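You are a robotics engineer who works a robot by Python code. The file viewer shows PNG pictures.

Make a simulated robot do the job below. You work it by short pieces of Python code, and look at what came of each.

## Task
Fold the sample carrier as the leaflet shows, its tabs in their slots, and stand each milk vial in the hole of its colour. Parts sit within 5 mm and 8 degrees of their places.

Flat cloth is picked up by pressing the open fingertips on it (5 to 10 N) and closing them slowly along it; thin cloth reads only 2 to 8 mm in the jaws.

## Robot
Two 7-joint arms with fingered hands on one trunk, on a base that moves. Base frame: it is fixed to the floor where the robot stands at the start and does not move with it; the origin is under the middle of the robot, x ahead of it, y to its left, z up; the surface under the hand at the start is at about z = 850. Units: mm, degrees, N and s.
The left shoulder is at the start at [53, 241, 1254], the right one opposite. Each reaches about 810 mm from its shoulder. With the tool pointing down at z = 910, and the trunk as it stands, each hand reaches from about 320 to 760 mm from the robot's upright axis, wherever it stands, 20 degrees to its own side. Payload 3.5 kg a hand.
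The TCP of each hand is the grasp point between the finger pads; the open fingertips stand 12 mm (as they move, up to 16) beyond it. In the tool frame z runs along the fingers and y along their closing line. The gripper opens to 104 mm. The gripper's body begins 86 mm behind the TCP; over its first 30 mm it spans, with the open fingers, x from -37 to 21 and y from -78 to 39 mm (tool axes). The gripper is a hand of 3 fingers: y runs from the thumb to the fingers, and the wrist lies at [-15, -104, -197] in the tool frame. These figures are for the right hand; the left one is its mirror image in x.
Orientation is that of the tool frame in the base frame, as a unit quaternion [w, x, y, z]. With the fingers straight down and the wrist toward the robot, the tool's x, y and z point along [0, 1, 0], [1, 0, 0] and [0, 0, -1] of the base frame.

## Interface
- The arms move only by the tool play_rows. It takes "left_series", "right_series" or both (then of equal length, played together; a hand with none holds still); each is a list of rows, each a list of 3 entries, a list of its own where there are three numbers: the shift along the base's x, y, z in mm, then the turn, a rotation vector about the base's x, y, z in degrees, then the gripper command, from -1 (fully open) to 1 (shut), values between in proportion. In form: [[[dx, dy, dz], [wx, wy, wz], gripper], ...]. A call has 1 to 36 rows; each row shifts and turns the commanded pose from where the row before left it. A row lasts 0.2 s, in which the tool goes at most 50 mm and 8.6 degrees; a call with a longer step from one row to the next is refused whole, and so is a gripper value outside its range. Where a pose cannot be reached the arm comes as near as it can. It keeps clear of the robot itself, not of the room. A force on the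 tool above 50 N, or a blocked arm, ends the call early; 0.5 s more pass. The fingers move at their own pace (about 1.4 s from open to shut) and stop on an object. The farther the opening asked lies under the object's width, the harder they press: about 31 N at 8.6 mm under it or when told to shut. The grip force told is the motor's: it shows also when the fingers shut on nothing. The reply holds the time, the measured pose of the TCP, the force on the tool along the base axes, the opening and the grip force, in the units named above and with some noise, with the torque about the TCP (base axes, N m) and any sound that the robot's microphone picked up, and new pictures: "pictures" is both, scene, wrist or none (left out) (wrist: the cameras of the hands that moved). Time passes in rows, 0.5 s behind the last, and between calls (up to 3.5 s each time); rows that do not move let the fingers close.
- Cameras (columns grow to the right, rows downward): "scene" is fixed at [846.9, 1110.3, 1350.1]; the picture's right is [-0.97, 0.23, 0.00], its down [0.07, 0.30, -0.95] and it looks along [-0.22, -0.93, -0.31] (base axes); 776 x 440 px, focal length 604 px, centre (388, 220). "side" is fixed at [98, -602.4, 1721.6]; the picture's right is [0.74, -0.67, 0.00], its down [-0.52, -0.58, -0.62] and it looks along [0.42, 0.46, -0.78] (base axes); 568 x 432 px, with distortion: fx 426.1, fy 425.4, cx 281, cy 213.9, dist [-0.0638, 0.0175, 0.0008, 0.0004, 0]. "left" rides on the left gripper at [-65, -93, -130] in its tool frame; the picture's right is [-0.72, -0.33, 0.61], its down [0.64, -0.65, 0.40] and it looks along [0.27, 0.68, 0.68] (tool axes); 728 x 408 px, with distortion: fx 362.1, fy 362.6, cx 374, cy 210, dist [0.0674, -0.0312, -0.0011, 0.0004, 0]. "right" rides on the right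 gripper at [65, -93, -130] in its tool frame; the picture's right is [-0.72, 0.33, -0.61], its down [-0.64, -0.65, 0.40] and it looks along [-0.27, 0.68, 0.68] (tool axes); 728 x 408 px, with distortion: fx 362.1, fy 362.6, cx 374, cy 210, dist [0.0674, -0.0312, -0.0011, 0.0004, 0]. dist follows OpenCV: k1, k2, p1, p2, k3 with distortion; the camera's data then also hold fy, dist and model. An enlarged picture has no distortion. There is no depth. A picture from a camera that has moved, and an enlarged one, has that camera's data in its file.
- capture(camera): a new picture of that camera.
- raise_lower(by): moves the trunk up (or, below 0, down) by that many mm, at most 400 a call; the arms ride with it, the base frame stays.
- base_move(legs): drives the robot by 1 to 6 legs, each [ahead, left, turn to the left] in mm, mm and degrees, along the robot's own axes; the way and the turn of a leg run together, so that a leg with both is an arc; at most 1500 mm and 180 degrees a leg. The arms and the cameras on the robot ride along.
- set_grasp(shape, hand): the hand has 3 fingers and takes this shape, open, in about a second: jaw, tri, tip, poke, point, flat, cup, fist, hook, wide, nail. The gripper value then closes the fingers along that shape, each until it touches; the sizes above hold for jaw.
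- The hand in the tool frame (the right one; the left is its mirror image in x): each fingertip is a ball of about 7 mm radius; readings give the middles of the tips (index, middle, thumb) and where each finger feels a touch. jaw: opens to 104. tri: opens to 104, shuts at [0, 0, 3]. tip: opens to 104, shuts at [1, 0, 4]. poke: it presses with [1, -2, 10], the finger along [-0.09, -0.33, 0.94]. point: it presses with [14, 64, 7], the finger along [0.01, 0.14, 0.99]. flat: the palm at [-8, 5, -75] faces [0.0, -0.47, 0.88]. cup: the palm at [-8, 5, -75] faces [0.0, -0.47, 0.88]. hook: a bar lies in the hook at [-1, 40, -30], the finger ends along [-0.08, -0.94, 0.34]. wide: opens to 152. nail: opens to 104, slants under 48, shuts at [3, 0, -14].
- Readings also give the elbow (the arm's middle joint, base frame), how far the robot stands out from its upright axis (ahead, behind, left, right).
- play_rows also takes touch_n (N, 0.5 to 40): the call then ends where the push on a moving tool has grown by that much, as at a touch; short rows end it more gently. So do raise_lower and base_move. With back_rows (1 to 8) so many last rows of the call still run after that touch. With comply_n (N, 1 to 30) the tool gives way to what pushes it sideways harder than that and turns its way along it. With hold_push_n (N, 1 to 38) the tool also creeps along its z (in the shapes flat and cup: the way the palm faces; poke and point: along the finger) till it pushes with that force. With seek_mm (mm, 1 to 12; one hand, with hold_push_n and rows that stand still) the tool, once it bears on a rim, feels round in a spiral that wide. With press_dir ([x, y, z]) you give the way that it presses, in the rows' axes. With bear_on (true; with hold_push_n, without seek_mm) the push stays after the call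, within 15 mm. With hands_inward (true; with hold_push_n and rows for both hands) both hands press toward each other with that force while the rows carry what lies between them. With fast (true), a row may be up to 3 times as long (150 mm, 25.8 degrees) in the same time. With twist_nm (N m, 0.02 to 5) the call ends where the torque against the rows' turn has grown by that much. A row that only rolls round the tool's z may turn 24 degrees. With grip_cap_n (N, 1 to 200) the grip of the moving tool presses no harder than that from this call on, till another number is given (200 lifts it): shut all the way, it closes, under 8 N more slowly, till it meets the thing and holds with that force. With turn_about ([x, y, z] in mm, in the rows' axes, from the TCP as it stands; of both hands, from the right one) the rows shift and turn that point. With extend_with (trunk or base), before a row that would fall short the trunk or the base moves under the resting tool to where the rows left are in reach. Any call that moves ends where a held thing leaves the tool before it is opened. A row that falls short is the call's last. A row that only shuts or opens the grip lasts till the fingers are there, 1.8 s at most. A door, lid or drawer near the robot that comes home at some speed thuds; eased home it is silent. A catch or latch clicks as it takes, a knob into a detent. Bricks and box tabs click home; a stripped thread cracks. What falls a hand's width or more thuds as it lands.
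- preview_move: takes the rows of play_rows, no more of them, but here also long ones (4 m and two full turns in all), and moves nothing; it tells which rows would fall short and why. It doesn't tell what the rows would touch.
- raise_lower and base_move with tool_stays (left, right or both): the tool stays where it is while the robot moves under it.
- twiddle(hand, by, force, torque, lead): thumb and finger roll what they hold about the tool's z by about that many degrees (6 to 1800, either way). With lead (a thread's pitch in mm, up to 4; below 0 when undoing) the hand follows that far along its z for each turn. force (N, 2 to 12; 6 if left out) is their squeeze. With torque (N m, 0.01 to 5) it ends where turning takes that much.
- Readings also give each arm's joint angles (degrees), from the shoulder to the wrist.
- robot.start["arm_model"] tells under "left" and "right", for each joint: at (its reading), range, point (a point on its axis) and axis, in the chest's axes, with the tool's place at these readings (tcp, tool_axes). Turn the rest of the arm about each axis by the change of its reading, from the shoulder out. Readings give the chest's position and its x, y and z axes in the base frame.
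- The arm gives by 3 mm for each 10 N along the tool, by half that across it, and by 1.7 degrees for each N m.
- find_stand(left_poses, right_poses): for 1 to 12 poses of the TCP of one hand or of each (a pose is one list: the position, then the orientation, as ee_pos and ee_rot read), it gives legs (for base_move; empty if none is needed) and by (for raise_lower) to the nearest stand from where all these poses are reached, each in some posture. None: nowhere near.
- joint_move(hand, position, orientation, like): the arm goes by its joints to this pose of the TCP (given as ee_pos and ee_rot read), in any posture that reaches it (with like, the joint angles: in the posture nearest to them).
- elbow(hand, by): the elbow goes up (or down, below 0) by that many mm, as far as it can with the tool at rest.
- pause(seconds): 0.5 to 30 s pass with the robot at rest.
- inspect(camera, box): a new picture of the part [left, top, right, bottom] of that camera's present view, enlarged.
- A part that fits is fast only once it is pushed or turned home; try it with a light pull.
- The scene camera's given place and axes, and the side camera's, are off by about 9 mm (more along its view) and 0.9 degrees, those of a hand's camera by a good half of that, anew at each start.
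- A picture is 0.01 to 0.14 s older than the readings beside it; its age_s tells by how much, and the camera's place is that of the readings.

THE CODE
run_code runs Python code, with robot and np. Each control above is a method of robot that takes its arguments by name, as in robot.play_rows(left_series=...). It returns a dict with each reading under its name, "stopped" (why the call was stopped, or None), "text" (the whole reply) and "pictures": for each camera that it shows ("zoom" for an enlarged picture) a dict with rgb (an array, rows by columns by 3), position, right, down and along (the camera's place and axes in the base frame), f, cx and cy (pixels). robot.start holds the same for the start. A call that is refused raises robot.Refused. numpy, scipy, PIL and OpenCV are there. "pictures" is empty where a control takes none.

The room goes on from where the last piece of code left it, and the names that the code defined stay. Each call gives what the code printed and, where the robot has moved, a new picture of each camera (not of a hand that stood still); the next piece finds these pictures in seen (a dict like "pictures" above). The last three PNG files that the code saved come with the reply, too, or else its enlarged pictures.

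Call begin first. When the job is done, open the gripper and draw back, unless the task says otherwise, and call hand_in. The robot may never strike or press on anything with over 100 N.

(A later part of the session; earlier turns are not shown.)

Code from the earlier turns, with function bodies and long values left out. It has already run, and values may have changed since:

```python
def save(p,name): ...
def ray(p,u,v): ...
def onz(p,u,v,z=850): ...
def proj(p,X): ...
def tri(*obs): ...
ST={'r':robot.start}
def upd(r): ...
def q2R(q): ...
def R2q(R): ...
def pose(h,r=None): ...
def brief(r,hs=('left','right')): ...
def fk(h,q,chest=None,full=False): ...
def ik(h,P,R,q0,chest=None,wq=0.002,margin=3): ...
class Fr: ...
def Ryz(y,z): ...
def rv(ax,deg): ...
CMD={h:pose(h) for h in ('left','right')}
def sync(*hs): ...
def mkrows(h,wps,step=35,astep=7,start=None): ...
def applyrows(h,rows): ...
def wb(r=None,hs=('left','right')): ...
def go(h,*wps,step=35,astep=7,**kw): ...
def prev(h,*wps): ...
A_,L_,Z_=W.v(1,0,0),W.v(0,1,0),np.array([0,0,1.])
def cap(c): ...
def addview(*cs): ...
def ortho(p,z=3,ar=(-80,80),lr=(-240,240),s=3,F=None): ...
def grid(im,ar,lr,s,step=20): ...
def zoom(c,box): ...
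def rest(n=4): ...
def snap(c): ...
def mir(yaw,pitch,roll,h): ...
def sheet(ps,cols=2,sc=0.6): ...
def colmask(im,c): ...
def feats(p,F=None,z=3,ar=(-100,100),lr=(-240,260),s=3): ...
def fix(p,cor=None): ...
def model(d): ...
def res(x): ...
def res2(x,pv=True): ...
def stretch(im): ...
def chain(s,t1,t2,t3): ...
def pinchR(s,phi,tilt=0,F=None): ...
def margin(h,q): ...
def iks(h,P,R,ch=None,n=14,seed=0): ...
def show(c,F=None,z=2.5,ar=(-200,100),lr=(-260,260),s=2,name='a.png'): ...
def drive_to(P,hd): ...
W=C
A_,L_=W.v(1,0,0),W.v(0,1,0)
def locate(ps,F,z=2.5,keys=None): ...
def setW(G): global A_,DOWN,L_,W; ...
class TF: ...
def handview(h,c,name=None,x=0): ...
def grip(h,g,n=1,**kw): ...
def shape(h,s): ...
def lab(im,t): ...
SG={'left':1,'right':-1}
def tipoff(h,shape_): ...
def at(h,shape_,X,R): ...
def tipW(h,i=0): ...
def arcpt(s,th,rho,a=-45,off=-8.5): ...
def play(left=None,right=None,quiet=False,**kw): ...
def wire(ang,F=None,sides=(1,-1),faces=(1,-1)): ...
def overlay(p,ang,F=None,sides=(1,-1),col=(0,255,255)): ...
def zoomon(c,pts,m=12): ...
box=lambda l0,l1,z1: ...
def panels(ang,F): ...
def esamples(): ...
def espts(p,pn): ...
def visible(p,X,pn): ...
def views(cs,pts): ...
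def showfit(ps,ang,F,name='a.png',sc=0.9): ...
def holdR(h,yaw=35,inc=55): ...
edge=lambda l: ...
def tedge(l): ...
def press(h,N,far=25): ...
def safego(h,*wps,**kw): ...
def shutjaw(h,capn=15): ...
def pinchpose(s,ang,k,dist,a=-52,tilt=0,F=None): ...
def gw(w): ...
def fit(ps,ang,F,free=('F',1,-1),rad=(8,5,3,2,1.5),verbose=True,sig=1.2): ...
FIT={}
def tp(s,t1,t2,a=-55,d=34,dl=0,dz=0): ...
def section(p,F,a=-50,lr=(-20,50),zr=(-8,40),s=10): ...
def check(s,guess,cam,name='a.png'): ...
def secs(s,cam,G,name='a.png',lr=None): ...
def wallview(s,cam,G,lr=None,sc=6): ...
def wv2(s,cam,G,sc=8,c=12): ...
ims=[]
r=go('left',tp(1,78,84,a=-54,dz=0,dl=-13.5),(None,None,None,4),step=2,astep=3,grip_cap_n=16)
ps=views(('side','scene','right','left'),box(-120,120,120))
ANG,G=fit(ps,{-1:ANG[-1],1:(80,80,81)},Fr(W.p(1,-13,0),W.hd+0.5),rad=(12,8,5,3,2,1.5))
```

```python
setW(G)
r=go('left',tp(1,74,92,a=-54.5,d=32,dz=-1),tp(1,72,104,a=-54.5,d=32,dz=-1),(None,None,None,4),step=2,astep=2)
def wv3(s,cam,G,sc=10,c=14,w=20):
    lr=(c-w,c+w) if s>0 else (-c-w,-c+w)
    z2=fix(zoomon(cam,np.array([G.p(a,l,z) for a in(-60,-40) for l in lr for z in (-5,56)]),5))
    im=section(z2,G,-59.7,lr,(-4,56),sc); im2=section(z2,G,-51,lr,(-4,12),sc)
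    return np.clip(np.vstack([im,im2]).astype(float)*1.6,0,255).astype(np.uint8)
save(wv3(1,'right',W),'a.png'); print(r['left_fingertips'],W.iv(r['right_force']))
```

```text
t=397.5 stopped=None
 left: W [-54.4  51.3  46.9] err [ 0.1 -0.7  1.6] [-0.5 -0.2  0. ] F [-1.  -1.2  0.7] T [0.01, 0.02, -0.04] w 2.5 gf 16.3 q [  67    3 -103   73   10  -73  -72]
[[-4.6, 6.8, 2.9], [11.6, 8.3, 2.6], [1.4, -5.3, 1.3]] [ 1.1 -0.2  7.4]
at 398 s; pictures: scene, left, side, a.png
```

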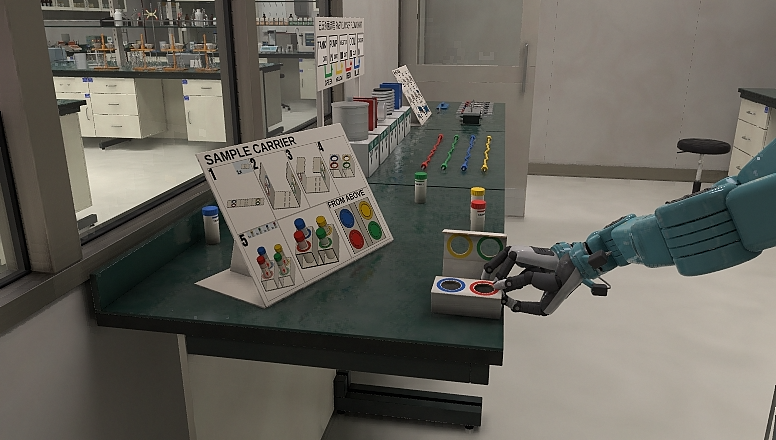

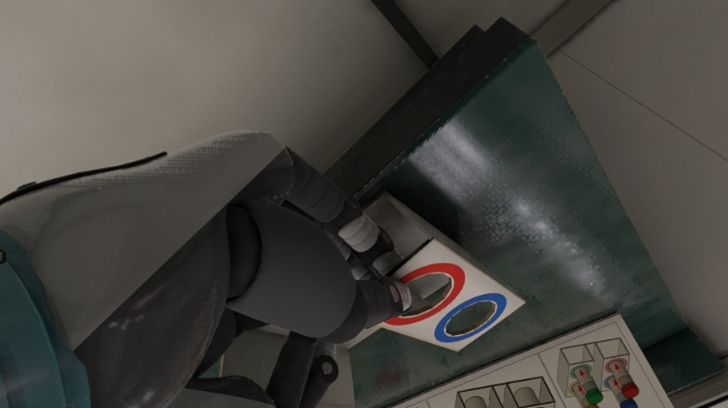

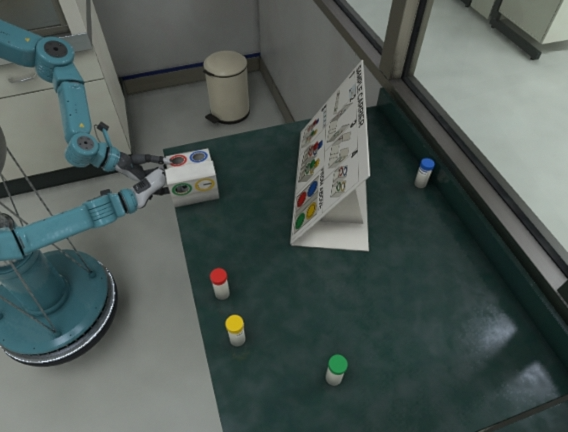

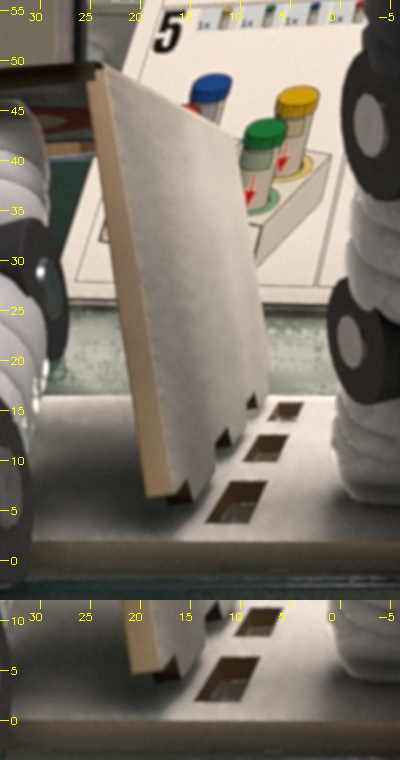

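```python
def rel(h,dl=0,dz=0,rot=0,da=0,n=5,step=1,**kw):
    s=SG[h]; P,R=CMD[h]
    r=go(h,(P+dl*L_+dz*Z_+da*A_,rv(A_,s*rot)@R),(None,None,None,n),step=step,astep=1.5,**kw); return r
ims=[]
r=rel('left',dl=-1.5,dz=-1.5,rot=1); ims.append(wv3(1,'right',W))
if 'heard' not in r['text']:
    r=rel('left',dz=-1.8); ims.append(wv3(1,'right',W))
if 'heard' not in r['text']:
    r=rel('left',dl=-4.5,dz=0.7); ims.append(wv3(1,'right',W))
save(sheet(ims,3,1),'a.png'); print(r['left_fingertips'],W.iv(r['right_force']))
```

```text
t=399.2 stopped=None
 left: W [-56.1  50.3  46.2] err [-1.6 -0.2  2.4] [-0.5 -0.1 -0.2] F [-0.4  0.4  1.7] T [0.02, 0.01, -0.03] w 2.6 gf 15.5 q [  67    2 -103   72   10  -73  -72]
t=400.7 stopped=None
 left: W [-56.5  49.9  45.7] err [-2.  -0.6  3.7] [-0.6 -0.1 -0.1] F [ 0.4 -0.4  4.5] T [-0.03, 0.02, -0.01] w 1.0 gf 16.0 q [  67    2 -103   72   10  -73  -72]
t=402.8 stopped=None
 left: W [-55.3  46.   45.1] err [-0.8  0.   2.4] [-0.5 -0.2 -0.1] F [-3.1  0.7  5.4] T [0.0, 0.01, 0.0] w 2.4 gf 16.2 q [  67    1 -103   71   10  -73  -73]
[[-5.2, 6.5, 2.7], [11.9, 6.9, 3.6], [0.8, -6.9, 1.9]] [1.6 0.1 6.9]
at 403 s; pictures: scene, left, side, a.png
```

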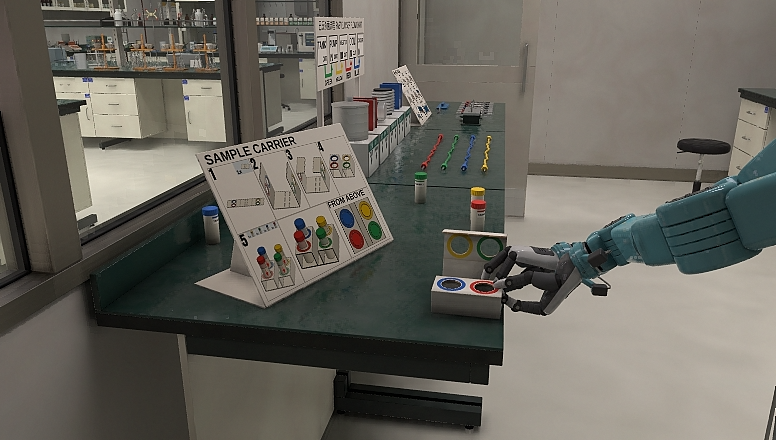

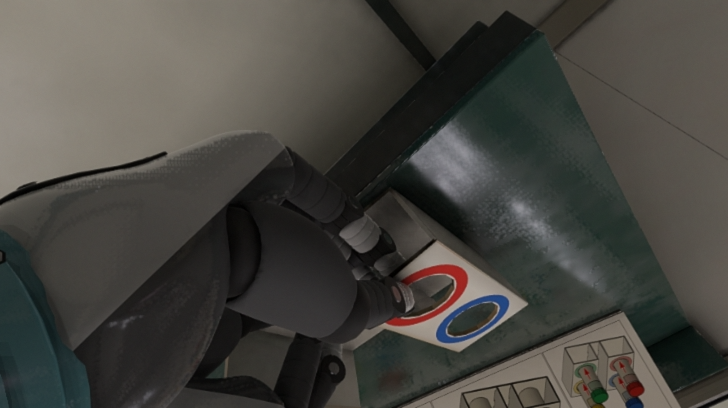

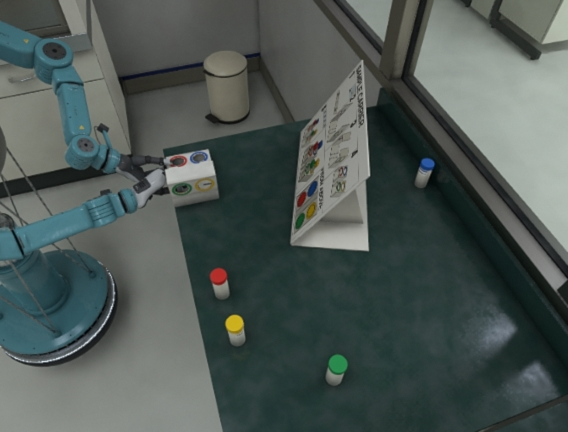

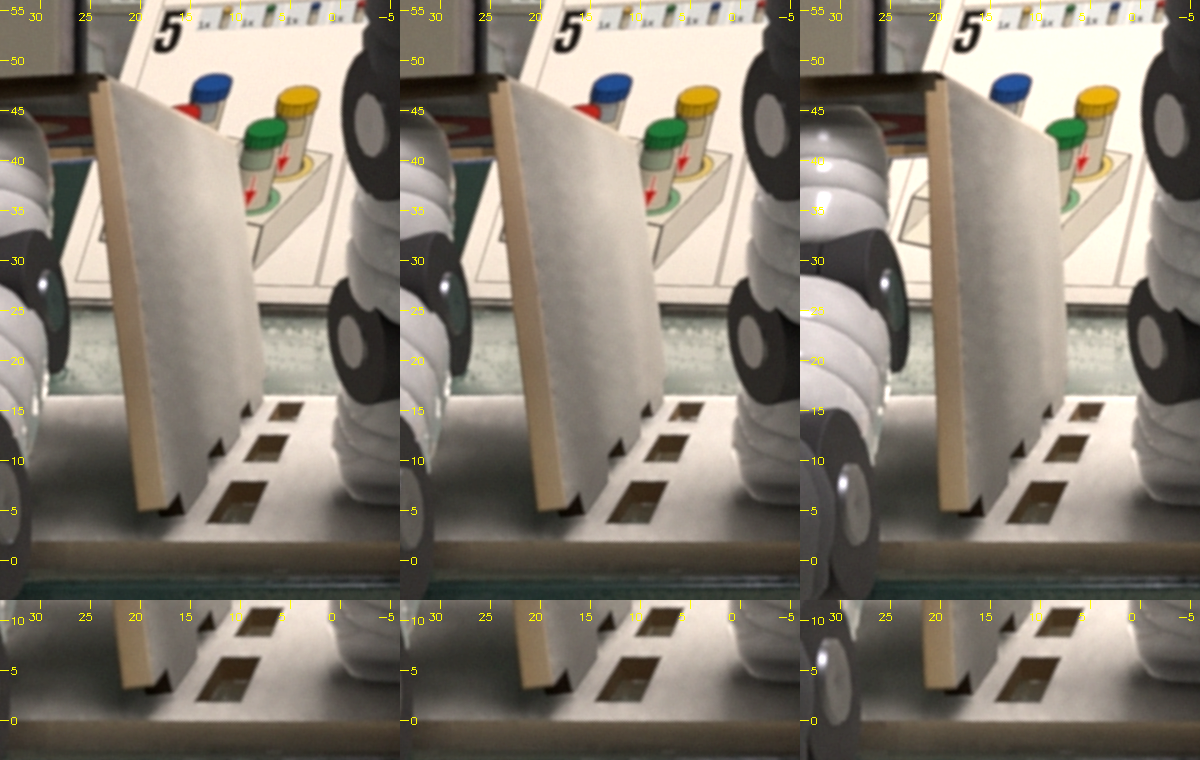

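```python
ims=[]
r=rel('left',dl=-4,dz=1.0); ims.append(wv3(1,'right',W))
if 'heard' not in r['text']:
    r=rel('left',dl=-3.5,dz=0.2); ims.append(wv3(1,'right',W))
save(sheet(ims,3,1),'a.png'); print(r['left_fingertips'],W.iv(r['right_force']))
```

```text
t=404.9 stopped=None
 left: W [-54.1  41.4  46.1] err [ 0.4 -0.6  2.4] [-0.6 -0.1 -0.1] F [-0.7  0.9  4.1] T [-0.04, -0.01, -0.02] w 2.8 gf 16.0 q [  67    1 -103   70   10  -73  -73]
t=406.8 stopped=None
 left: W [-54.8  38.7  46. ] err [-0.3  0.3  2.1] [-0.5 -0.2 -0.1] F [-0.8  0.   4.5] T [-0.03, -0.04, -0.05] w 2.8 gf 15.9 q [  67    0 -103   69   10  -72  -73]
[[-6.2, 5.6, 3.1], [11.9, 6.9, 3.6], [1.1, -6.0, 2.1]] [1.2 0.3 6.7]
at 407 s; pictures: scene, left, side, a.png
```

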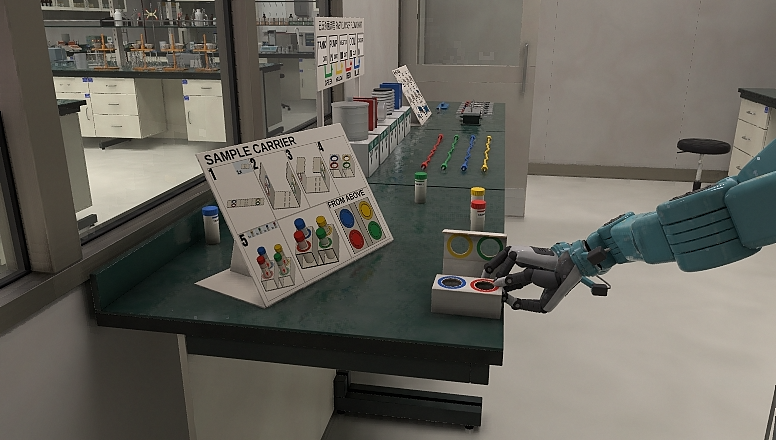

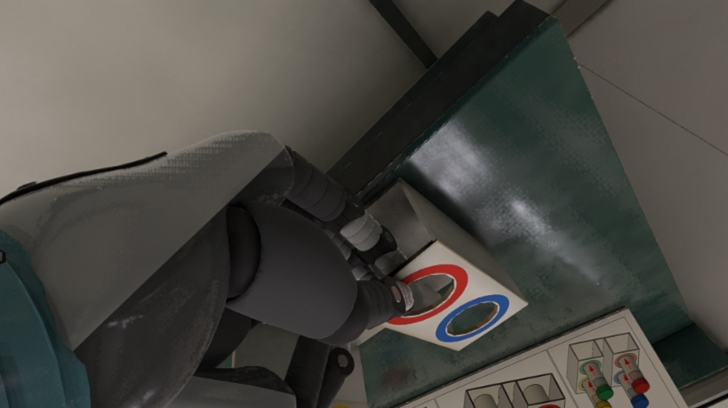

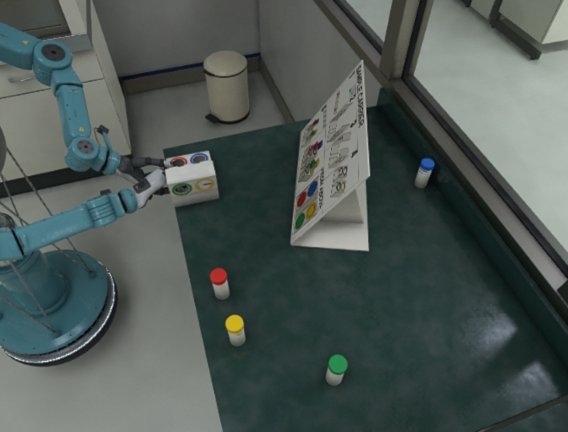

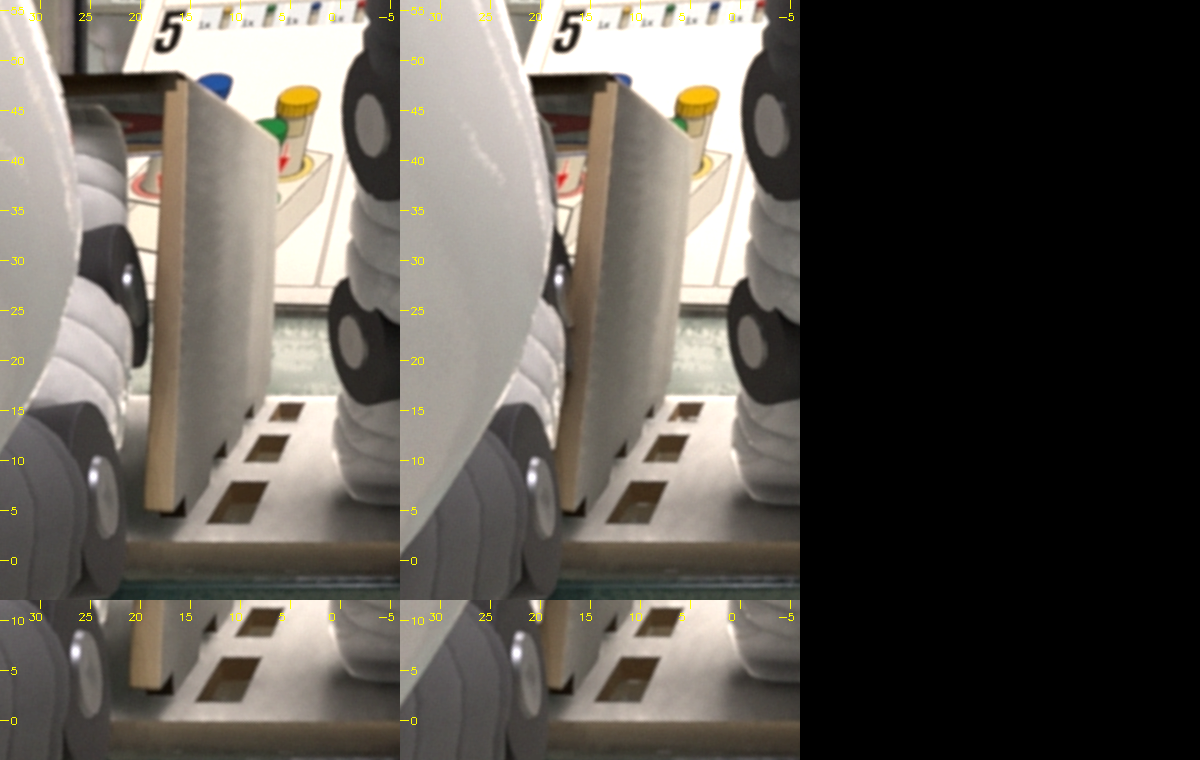

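```python
ims=[]
for dl,dz in ((-1.2,0.8),(0,0.8),(0,0.7)):
    r=rel('left',dl=dl,dz=dz); ims.append(wv3(1,'right',W))
    if 'heard' in r['text'] or r['left_force'][2]<1.5: break
save(sheet(ims,3,1),'a.png'); print(r['left_fingertips'],W.iv(r['right_force']))
```

```text
t=408.3 stopped=None
 left: W [-54.5  38.7  46.3] err [-0.   1.4  1.6] [-0.4 -0.2 -0.1] F [-0.4  0.9  2.7] T [0.03, 0.01, -0.02] w 3.2 gf 16.2 q [  67    0 -102   68   11  -73  -73]
t=409.6 stopped=None
 left: W [-54.6  38.3  46.3] err [-0.1  1.   0.8] [-0.4 -0.2 -0.1] F [-0.1  0.8  2.9] T [0.03, -0.02, -0.06] w 3.2 gf 16.1 q [  67    0 -102   68   11  -73  -73]
t=410.9 stopped=None
 left: W [-54.7  38.3  46.8] err [-0.2  1.1  0.6] [-0.5 -0.1  0. ] F [ 0.9 -0.8 -0.1] T [0.03, 0.01, -0.02] w 3.2 gf 16.1 q [  67    0 -102   69   11  -73  -73]
[[-5.4, 6.9, 2.7], [10.6, 8.5, 1.8], [-0.3, -6.3, 3.1]] [0.8 0.4 7.5]
at 411 s; pictures: scene, side, a.png
```

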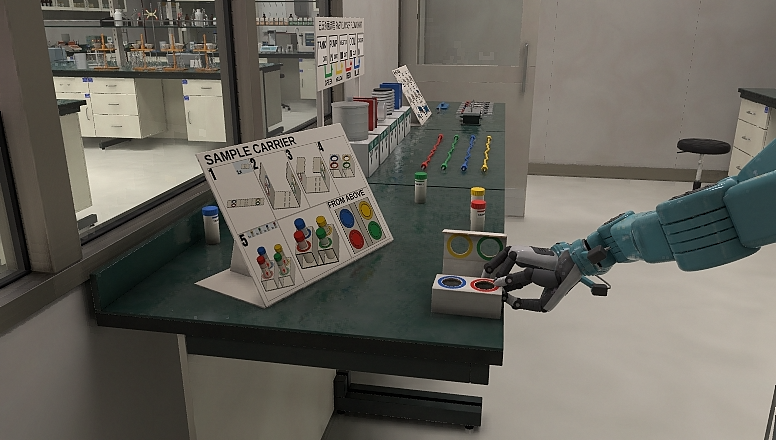

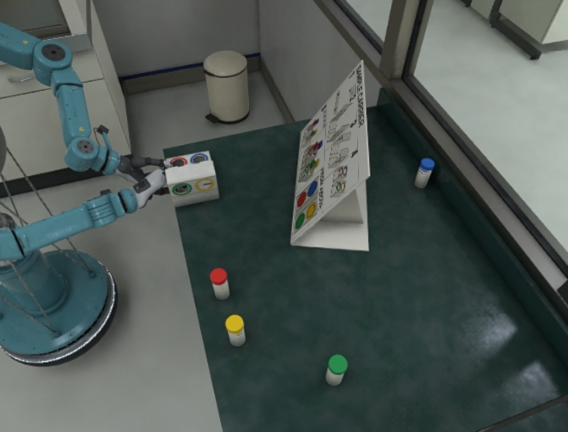

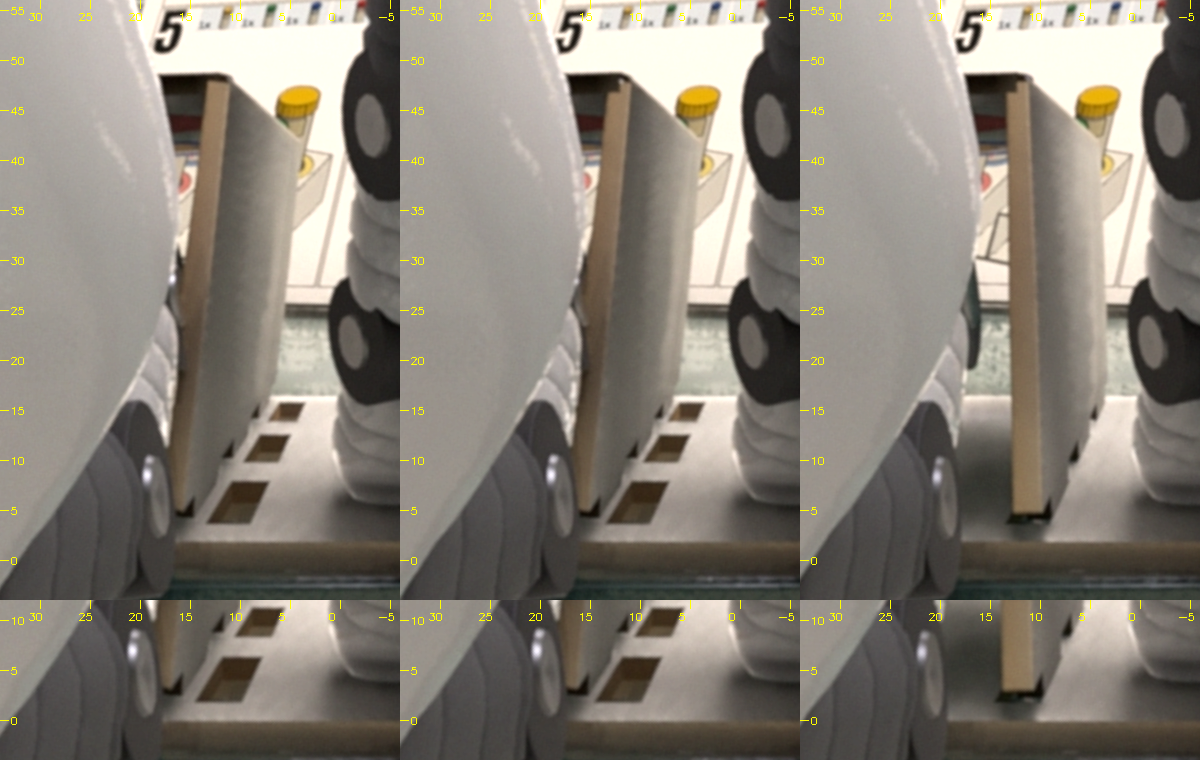

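```python
ims=[]
r=rel('left',dz=-2,rot=1.5); ims.append(wv3(1,'right',W))
r=rel('left',dz=-1.5,rot=1); ims.append(wv3(1,'right',W))
save(sheet(ims,3,1),'a.png'); print(r['left_fingertips'],W.iv(r['right_force']))
```

```text
>> ['heard: click, click, click']
t=412.4 stopped=None
 left: W [-55.   37.2  46.6] err [-0.5 -0.1  2.4] [-0.5 -0.4 -0.1] F [-0.1 -0.3  3.4] T [0.05, -0.01, -0.01] w 2.5 gf 15.8 q [  67   -1 -103   68   11  -73  -74]
t=413.9 stopped=None
 left: W [-55.1  37.4  46.3] err [-0.6  0.1  3.6] [-0.5 -0.1 -0.4] F [ 0.7 -1.   4.5] T [-0.03, -0.01, -0.04] w 2.3 gf 16.4 q [  67   -1 -103   67   11  -73  -75]
[[-7.9, 5.8, 3.7], [10.5, 7.6, 3.4], [-0.3, -6.3, 3.1]] [0.6 1.  7.6]
at 414 s; pictures: scene, left, side, a.png
```

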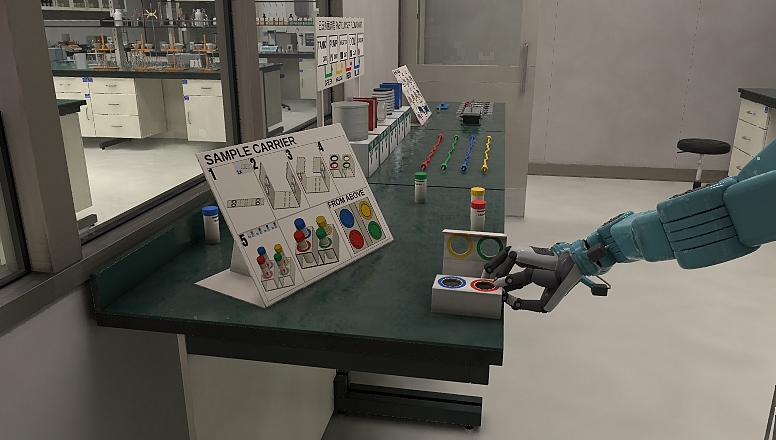

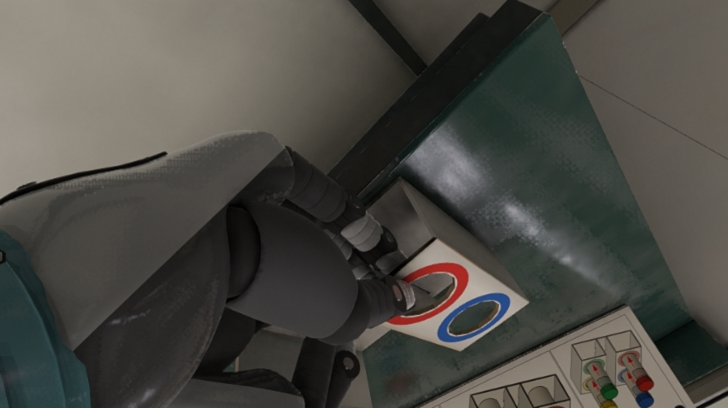

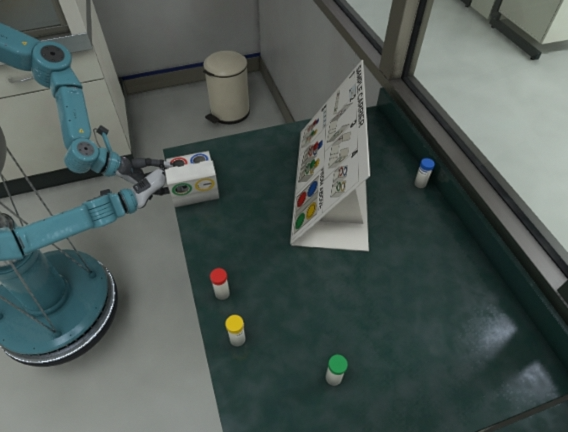

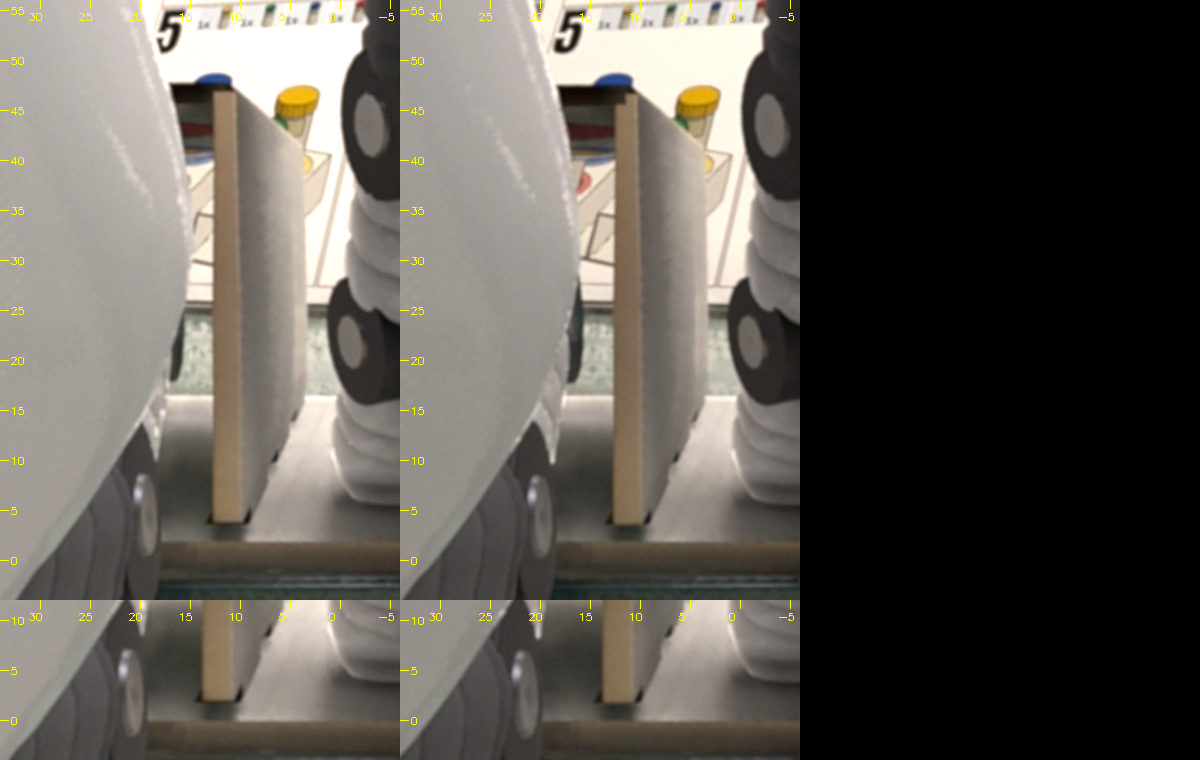

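```python
ims=[]
r=rel('left',dl=-1.2,dz=-1.2,rot=1); ims.append(wv3(1,'right',W))
r=rel('left',dz=-1.0); ims.append(wv3(1,'right',W))
r=rel('left',dz=2.5,rot=-2.5)
r=grip('left',gw(16),3,quiet=True)
go('left',(CMD['left'][0]-25*A_,None),step=4,quiet=True)
go('left',(CMD['left'][0]-30*A_+25*Z_+35*L_,None),(None,None,None,3),step=10)
ps=views(('side','scene','right','left'),box(-120,120,120))
ANG,G=fit(ps,{-1:ANG[-1],1:(90,89,90)},W,rad=(5,3,2,1.5))
save(sheet(ims,3,1),'a.png'); save(wallview(1,'right',G,sc=9),'b.png')
```

```text
t=415.5 stopped=None
 left: W [-54.5  36.   45.3] err [-0.  -0.1  3.8] [-0.5 -0.3  0.2] F [ 0.3 -1.3  6.1] T [0.04, -0.03, 0.02] w 2.4 gf 15.3 q [  66   -2 -101   66   10  -74  -77]
t=416.8 stopped=None
 left: W [-54.6  35.9  45. ] err [-0.1 -0.2  4.5] [-0.5 -0.4  0.1] F [-0.1  0.7  6.1] T [-0.02, 0.01, -0.04] w 1.3 gf 16.4 q [  65   -2 -100   66    9  -74  -78]
t=418.5 stopped=None
 left: W [-55.7  36.   45. ] err [-1.2 -0.1  2. ] [-0.2 -0.2 -0. ] F [-1.  -0.7  1. ] T [-0.0, 0.03, -0.01] w 1.3 gf 15.8 q [ 65  -1 -99  67   8 -73 -77]
t=424.4 stopped=None
 left: W [-109.    70.8   67.3] err [ 0.5 -0.3 -0.7] [-0.2 -0.3 -0.1] F [ 0.4 -1.  -1.5] T [-0.0, -0.01, 0.0] w 16.8 gf 0.1 q [  65    8 -100   91    6  -87  -74]
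fit: shift [0.1 0.6] turn 0.18 L [93.3 86.7 89.8] R [80.9  3.  82.7] n [60, 44, 227, 20, 50, 163, 65] med 0.22 tipL [9.7 0.7] tipR [-38.6 113.7] offs [[-0.0, 3.0, -1.6], [0.1, -2.7, 0.2], [0.6, -0.2, 0.6], [-0.8, -0.1, 2.3]]
at 424 s; pictures: scene, left, side, a.png, b.png
```

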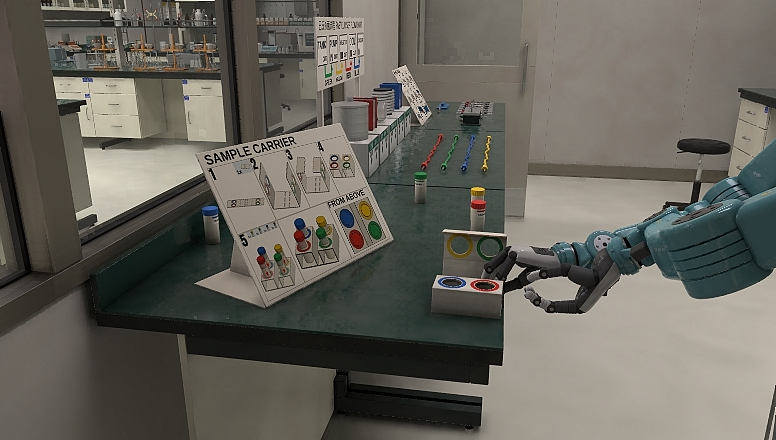

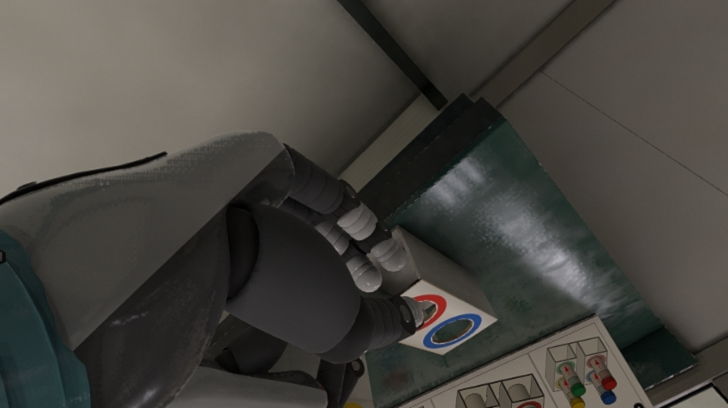

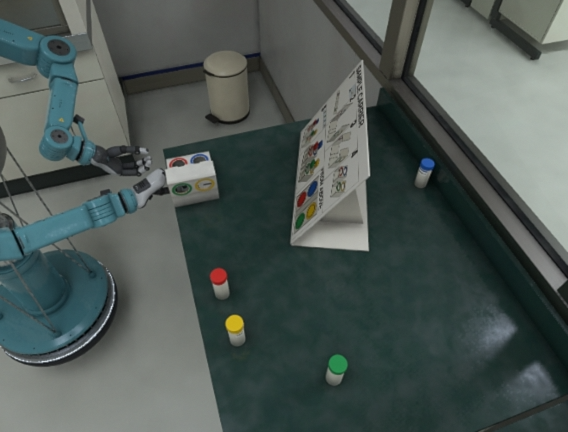

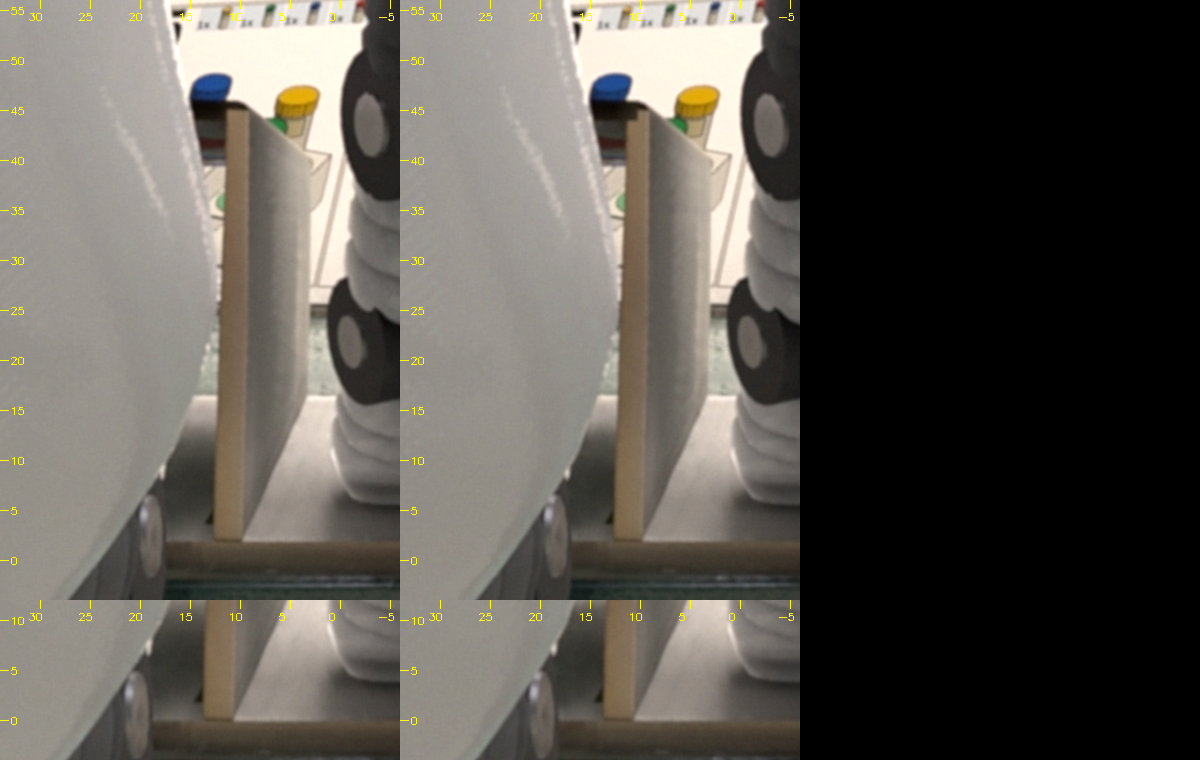

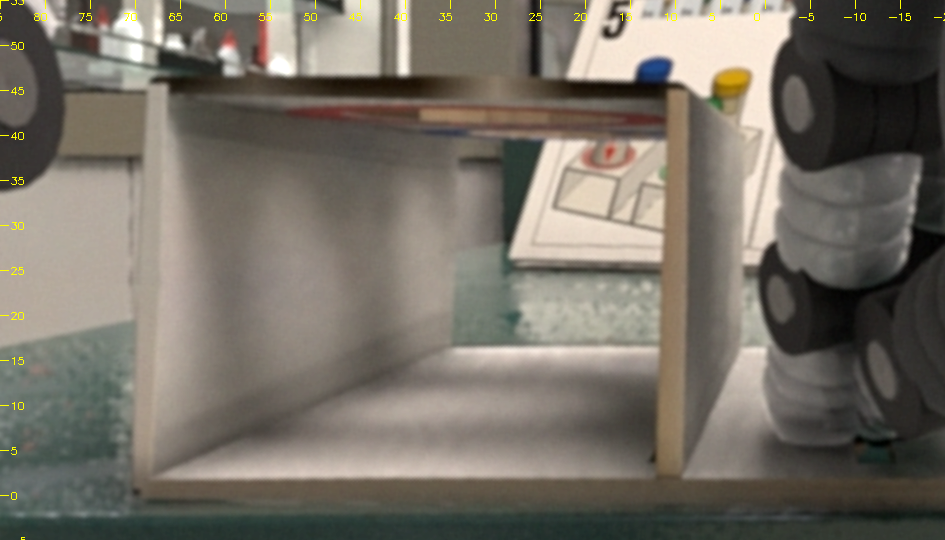

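```python
setW(G)
go('right',(CMD['right'][0]+11*Z_,None),step=2,quiet=True)
safego('right',(W.p(-95,-42,22),None),step=8,quiet=True)
safego('right',(W.p(-130,-130,90),None),(W.p(-130,-190,140),pinchR(-1,110,50)),(W.p(-110,-100,100),pinchR(-1,85)),step=20)
r=grip('right',-0.2,3,quiet=True); r=grip('right',gw(28),4,quiet=True); print(r['right_fingertips'])
HL=holdR('left',25,45)
safego('left',(W.p(-130,130,120),pinchR(1,140,10)),(W.p(-130,190,140),pinchR(1,110,50)),(W.p(-130,120,110),HL),step=25)
r=grip('left',1,3,quiet=True,grip_cap_n=15); print(r['left_fingertips'])
safego('left',(W.p(-70,70,85),HL),step=20)
ps=views(('side','scene','right','left'),box(-120,120,120))
ANG,G=fit(ps,ANG,W)
showfit(FIT['ps'],ANG,G)
```

```text
t=435.8 stopped=None
 right: W [-110.5 -102.    99.7] err [-0.5 -2.  -0.3] [-0.1  0.3  0.3] F [-0.1  0.3  0.7] T [0.0, 0.01, 0.0] w 0.0 gf 15.1 q [  10   13   -8   91  102  -39 -172]
[[6.2, 21.5, 4.2], [-11.0, 20.5, 3.7], [0.4, -21.6, 3.2]]
t=446.0 stopped=None
 left: W [-130.3  119.5  111.8] err [-0.3 -0.5  1.8] [-0.2  0.4  0.1] F [ 1.2  0.8 -0.1] T [-0.01, -0.02, 0.02] w 16.8 gf 0.0 q [  5  12 -28 117 -20 -34  30]
[[-4.2, 2.6, 4.9], [11.1, 0.8, 2.6], [0.3, -3.6, 2.6]]
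t=449.1 stopped=None
 left: W [-71.1  70.9  86.3] err [-1.1  0.9  1.3] [-0.2  0.4  0.1] F [-0.7  0.7 -0.4] T [0.0, 0.01, 0.01] w 0.1 gf 14.8 q [ 16   4 -30  97 -26 -27  35]
fit: shift [-1.6 -0. ] turn 0.04 L [92.7 87.1 86.3] R [81.6  2.2 83.2] n [85, 40, 237, 32, 46, 323, 111] med 0.20 tipL [7.3 0.9] tipR [-38.1 113.5] offs [[-0.4, 3.0, -0.9], [-0.1, -2.6, 0.0], [0.4, -0.4, 0.1], [0.1, -0.1, -0.6]]
at 449 s; pictures: scene, right, left, side, a.png
```

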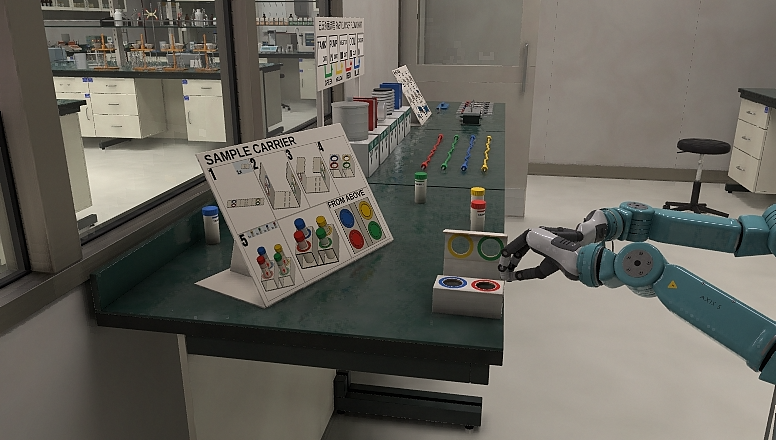

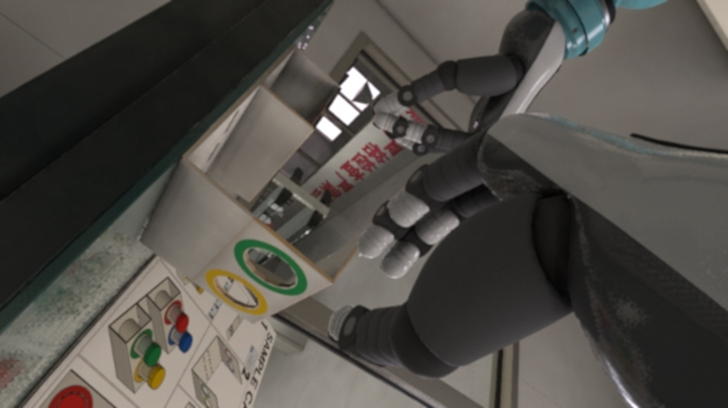

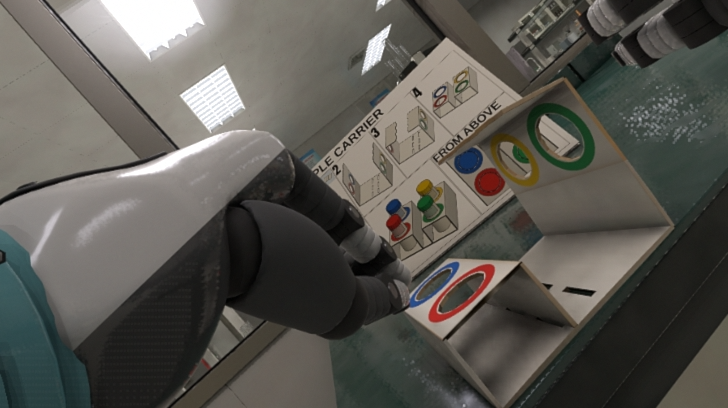

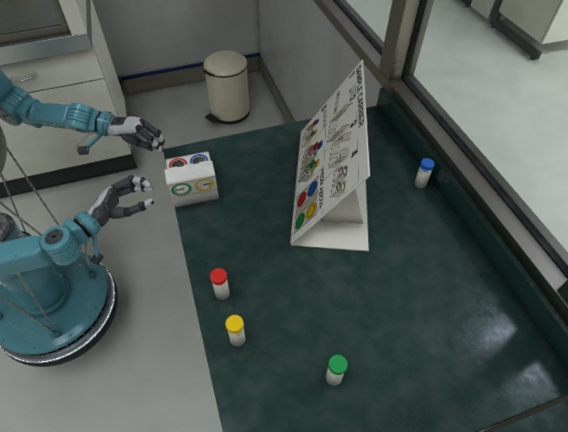

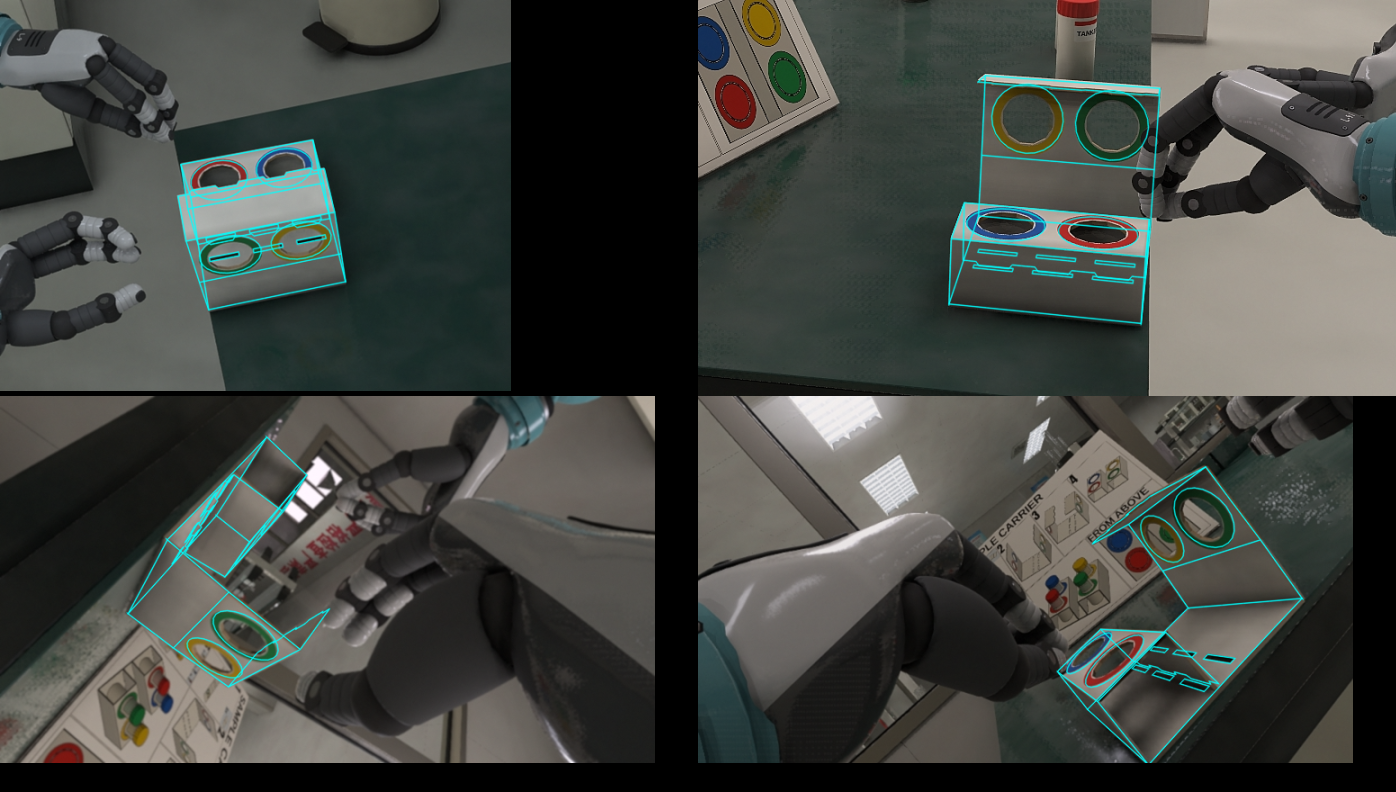

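```python
setW(G)
safego('left',(W.p(-1,40,72),HL),(W.p(-1,40,66),HL),step=12,quiet=True)
press('left',5,far=18)
r=upd(robot.elbow(hand='right',by=70)); sync('right'); wb(r,['right'])
aR=ANG[-1].copy()
pre=pinchpose(-1,aR,1,34,a=-95)
t=prev('right',pre,pinchpose(-1,aR,1,34,a=-55),*[tp(-1,78,t) for t in (20,35,50,65,80,90,100,110)],tp(-1,92,94))
```

```text
>> ["stopped in row 6 (left hand): the force on the tool changed by as much as was asked; the commanded pose now lies on the row's line, as far along as the tool got"]
touch at [-1.8 39.7 60. ] None
t=459.2 stopped=None
 left: W [-3.4 40.1 56.8] err [-1.7  0.4  0.6] [-0.3 -0.3 -0. ] F [ 0.6 -0.6  4.5] T [-0.02, -0.01, 0.03] w 0.1 gf 14.8 q [ 29  -1 -30  72 -41 -17  53]
[[-4.2, 4.4, 3.5], [11.1, 0.8, 2.6], [1.5, -2.7, 1.5]] None
t=459.7 stopped=None
 right: W [-108.9 -101.5  100.1] err [0. 0. 0.] [0. 0. 0.] F [-0.4  0.4  0.1] T [-0.0, -0.01, -0.02] w 27.9 gf 0.1 q [  10   13   -8   91  102  -39 -172]
right preview: right hand would fall short: row 1, 2, 3 (row 1: joint 7 at its end (1 is at the shoulder); short by 12.0 mm and 1.0 degrees; another posture of the arm reaches the last pose; with extend_with the robot looks for a place from which the rows are in reach)
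right fingertips at the last pose, as now bent (base frame): [[389.0, 138.0, 873.0], [397.0, 153.0, 871.0], [393.0, 148.0, 915.0]]
at 460 s; pictures: scene, left, side
```

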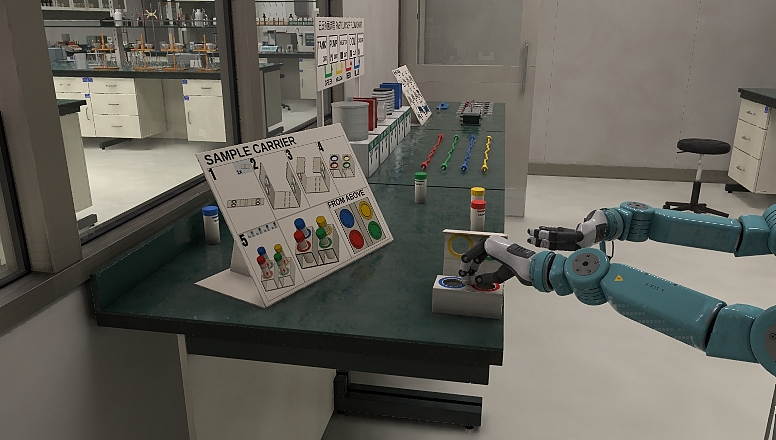

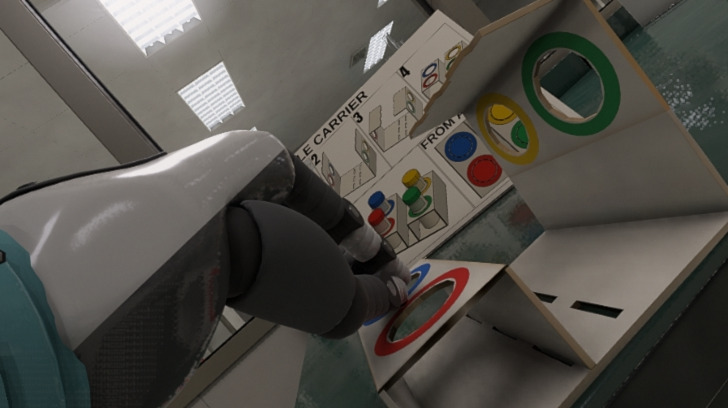

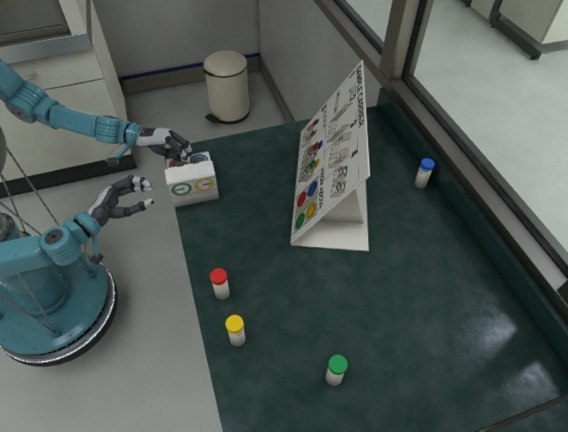

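```python
safego('right',(W.p(-150,-190,150),pinchR(-1,120,25)),step=20)
Pt,Rt=W.p(-150,-170,140),pinchR(-1,115,15)
q0=np.array(ST['r']['right_joint angles'])
qt,e=ik('right',Pt,Rt,np.array([50,40,-80,105,5,-30,-55.]),wq=0.02); print(qt.round(),e)
pts=np.array([W.inv(fk('right',q0+(qt-q0)*t)[0]) for t in np.linspace(0,1,9)]); print(pts.round())
if e<1 and pts[:,0].max()<-95 and pts[:,2].min()>70:
    r=upd(robot.joint_move(hand='right',position=Pt.tolist(),orientation=R2q(Rt),like=qt.tolist())); sync('right'); wb(r)
    t=prev('right',pre,pinchpose(-1,aR,1,34,a=-55),*[tp(-1,78,t) for t in (20,35,50,65,80,90,100,110)],tp(-1,92,94))
```

```text
t=461.6 stopped=None
 right: W [-151.2 -188.9  149.9] err [-1.2  1.1 -0.1] [-0.1 -0.1 -0.1] F [-0.2  0.4 -0.6] T [0.04, 0.02, 0.01] w 27.9 gf 0.1 q [  20   38  -15  118   49  -63 -106]
[ 62.  66. -84. 117.  23. -16. -54.] 0.015883571349751376
[[-151. -188.  149.]
 [-136. -173.  161.]
 [-126. -160.  169.]
 [-121. -151.  172.]
 [-119. -146.  172.]
 [-121. -146.  168.]
 [-127. -150.  161.]
 [-137. -158.  152.]
 [-150. -170.  140.]]
t=464.0 stopped=None
 left: W [-3.6 40.4 56.5] err [-1.8  0.7  0.3] [-0.2 -0.3 -0.1] F [-0.3 -0.6  4.4] T [0.02, -0.02, -0.01] w 0.1 gf 15.2 q [ 29  -1 -30  72 -40 -18  52]
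 right: W [-151.1 -170.5  139.4] err [0. 0. 0.] [0. 0. 0.] F [-0.2 -0.4 -0.6] T [0.04, -0.03, 0.02] w 27.9 gf 0.1 q [ 62  66 -83 117  24 -16 -56]
right preview: every row is in reach
right fingertips at the last pose, as now bent (base frame): [[390.0, 137.0, 875.0], [397.0, 152.0, 873.0], [394.0, 147.0, 917.0]]
at 464 s; pictures: scene, right, side
```

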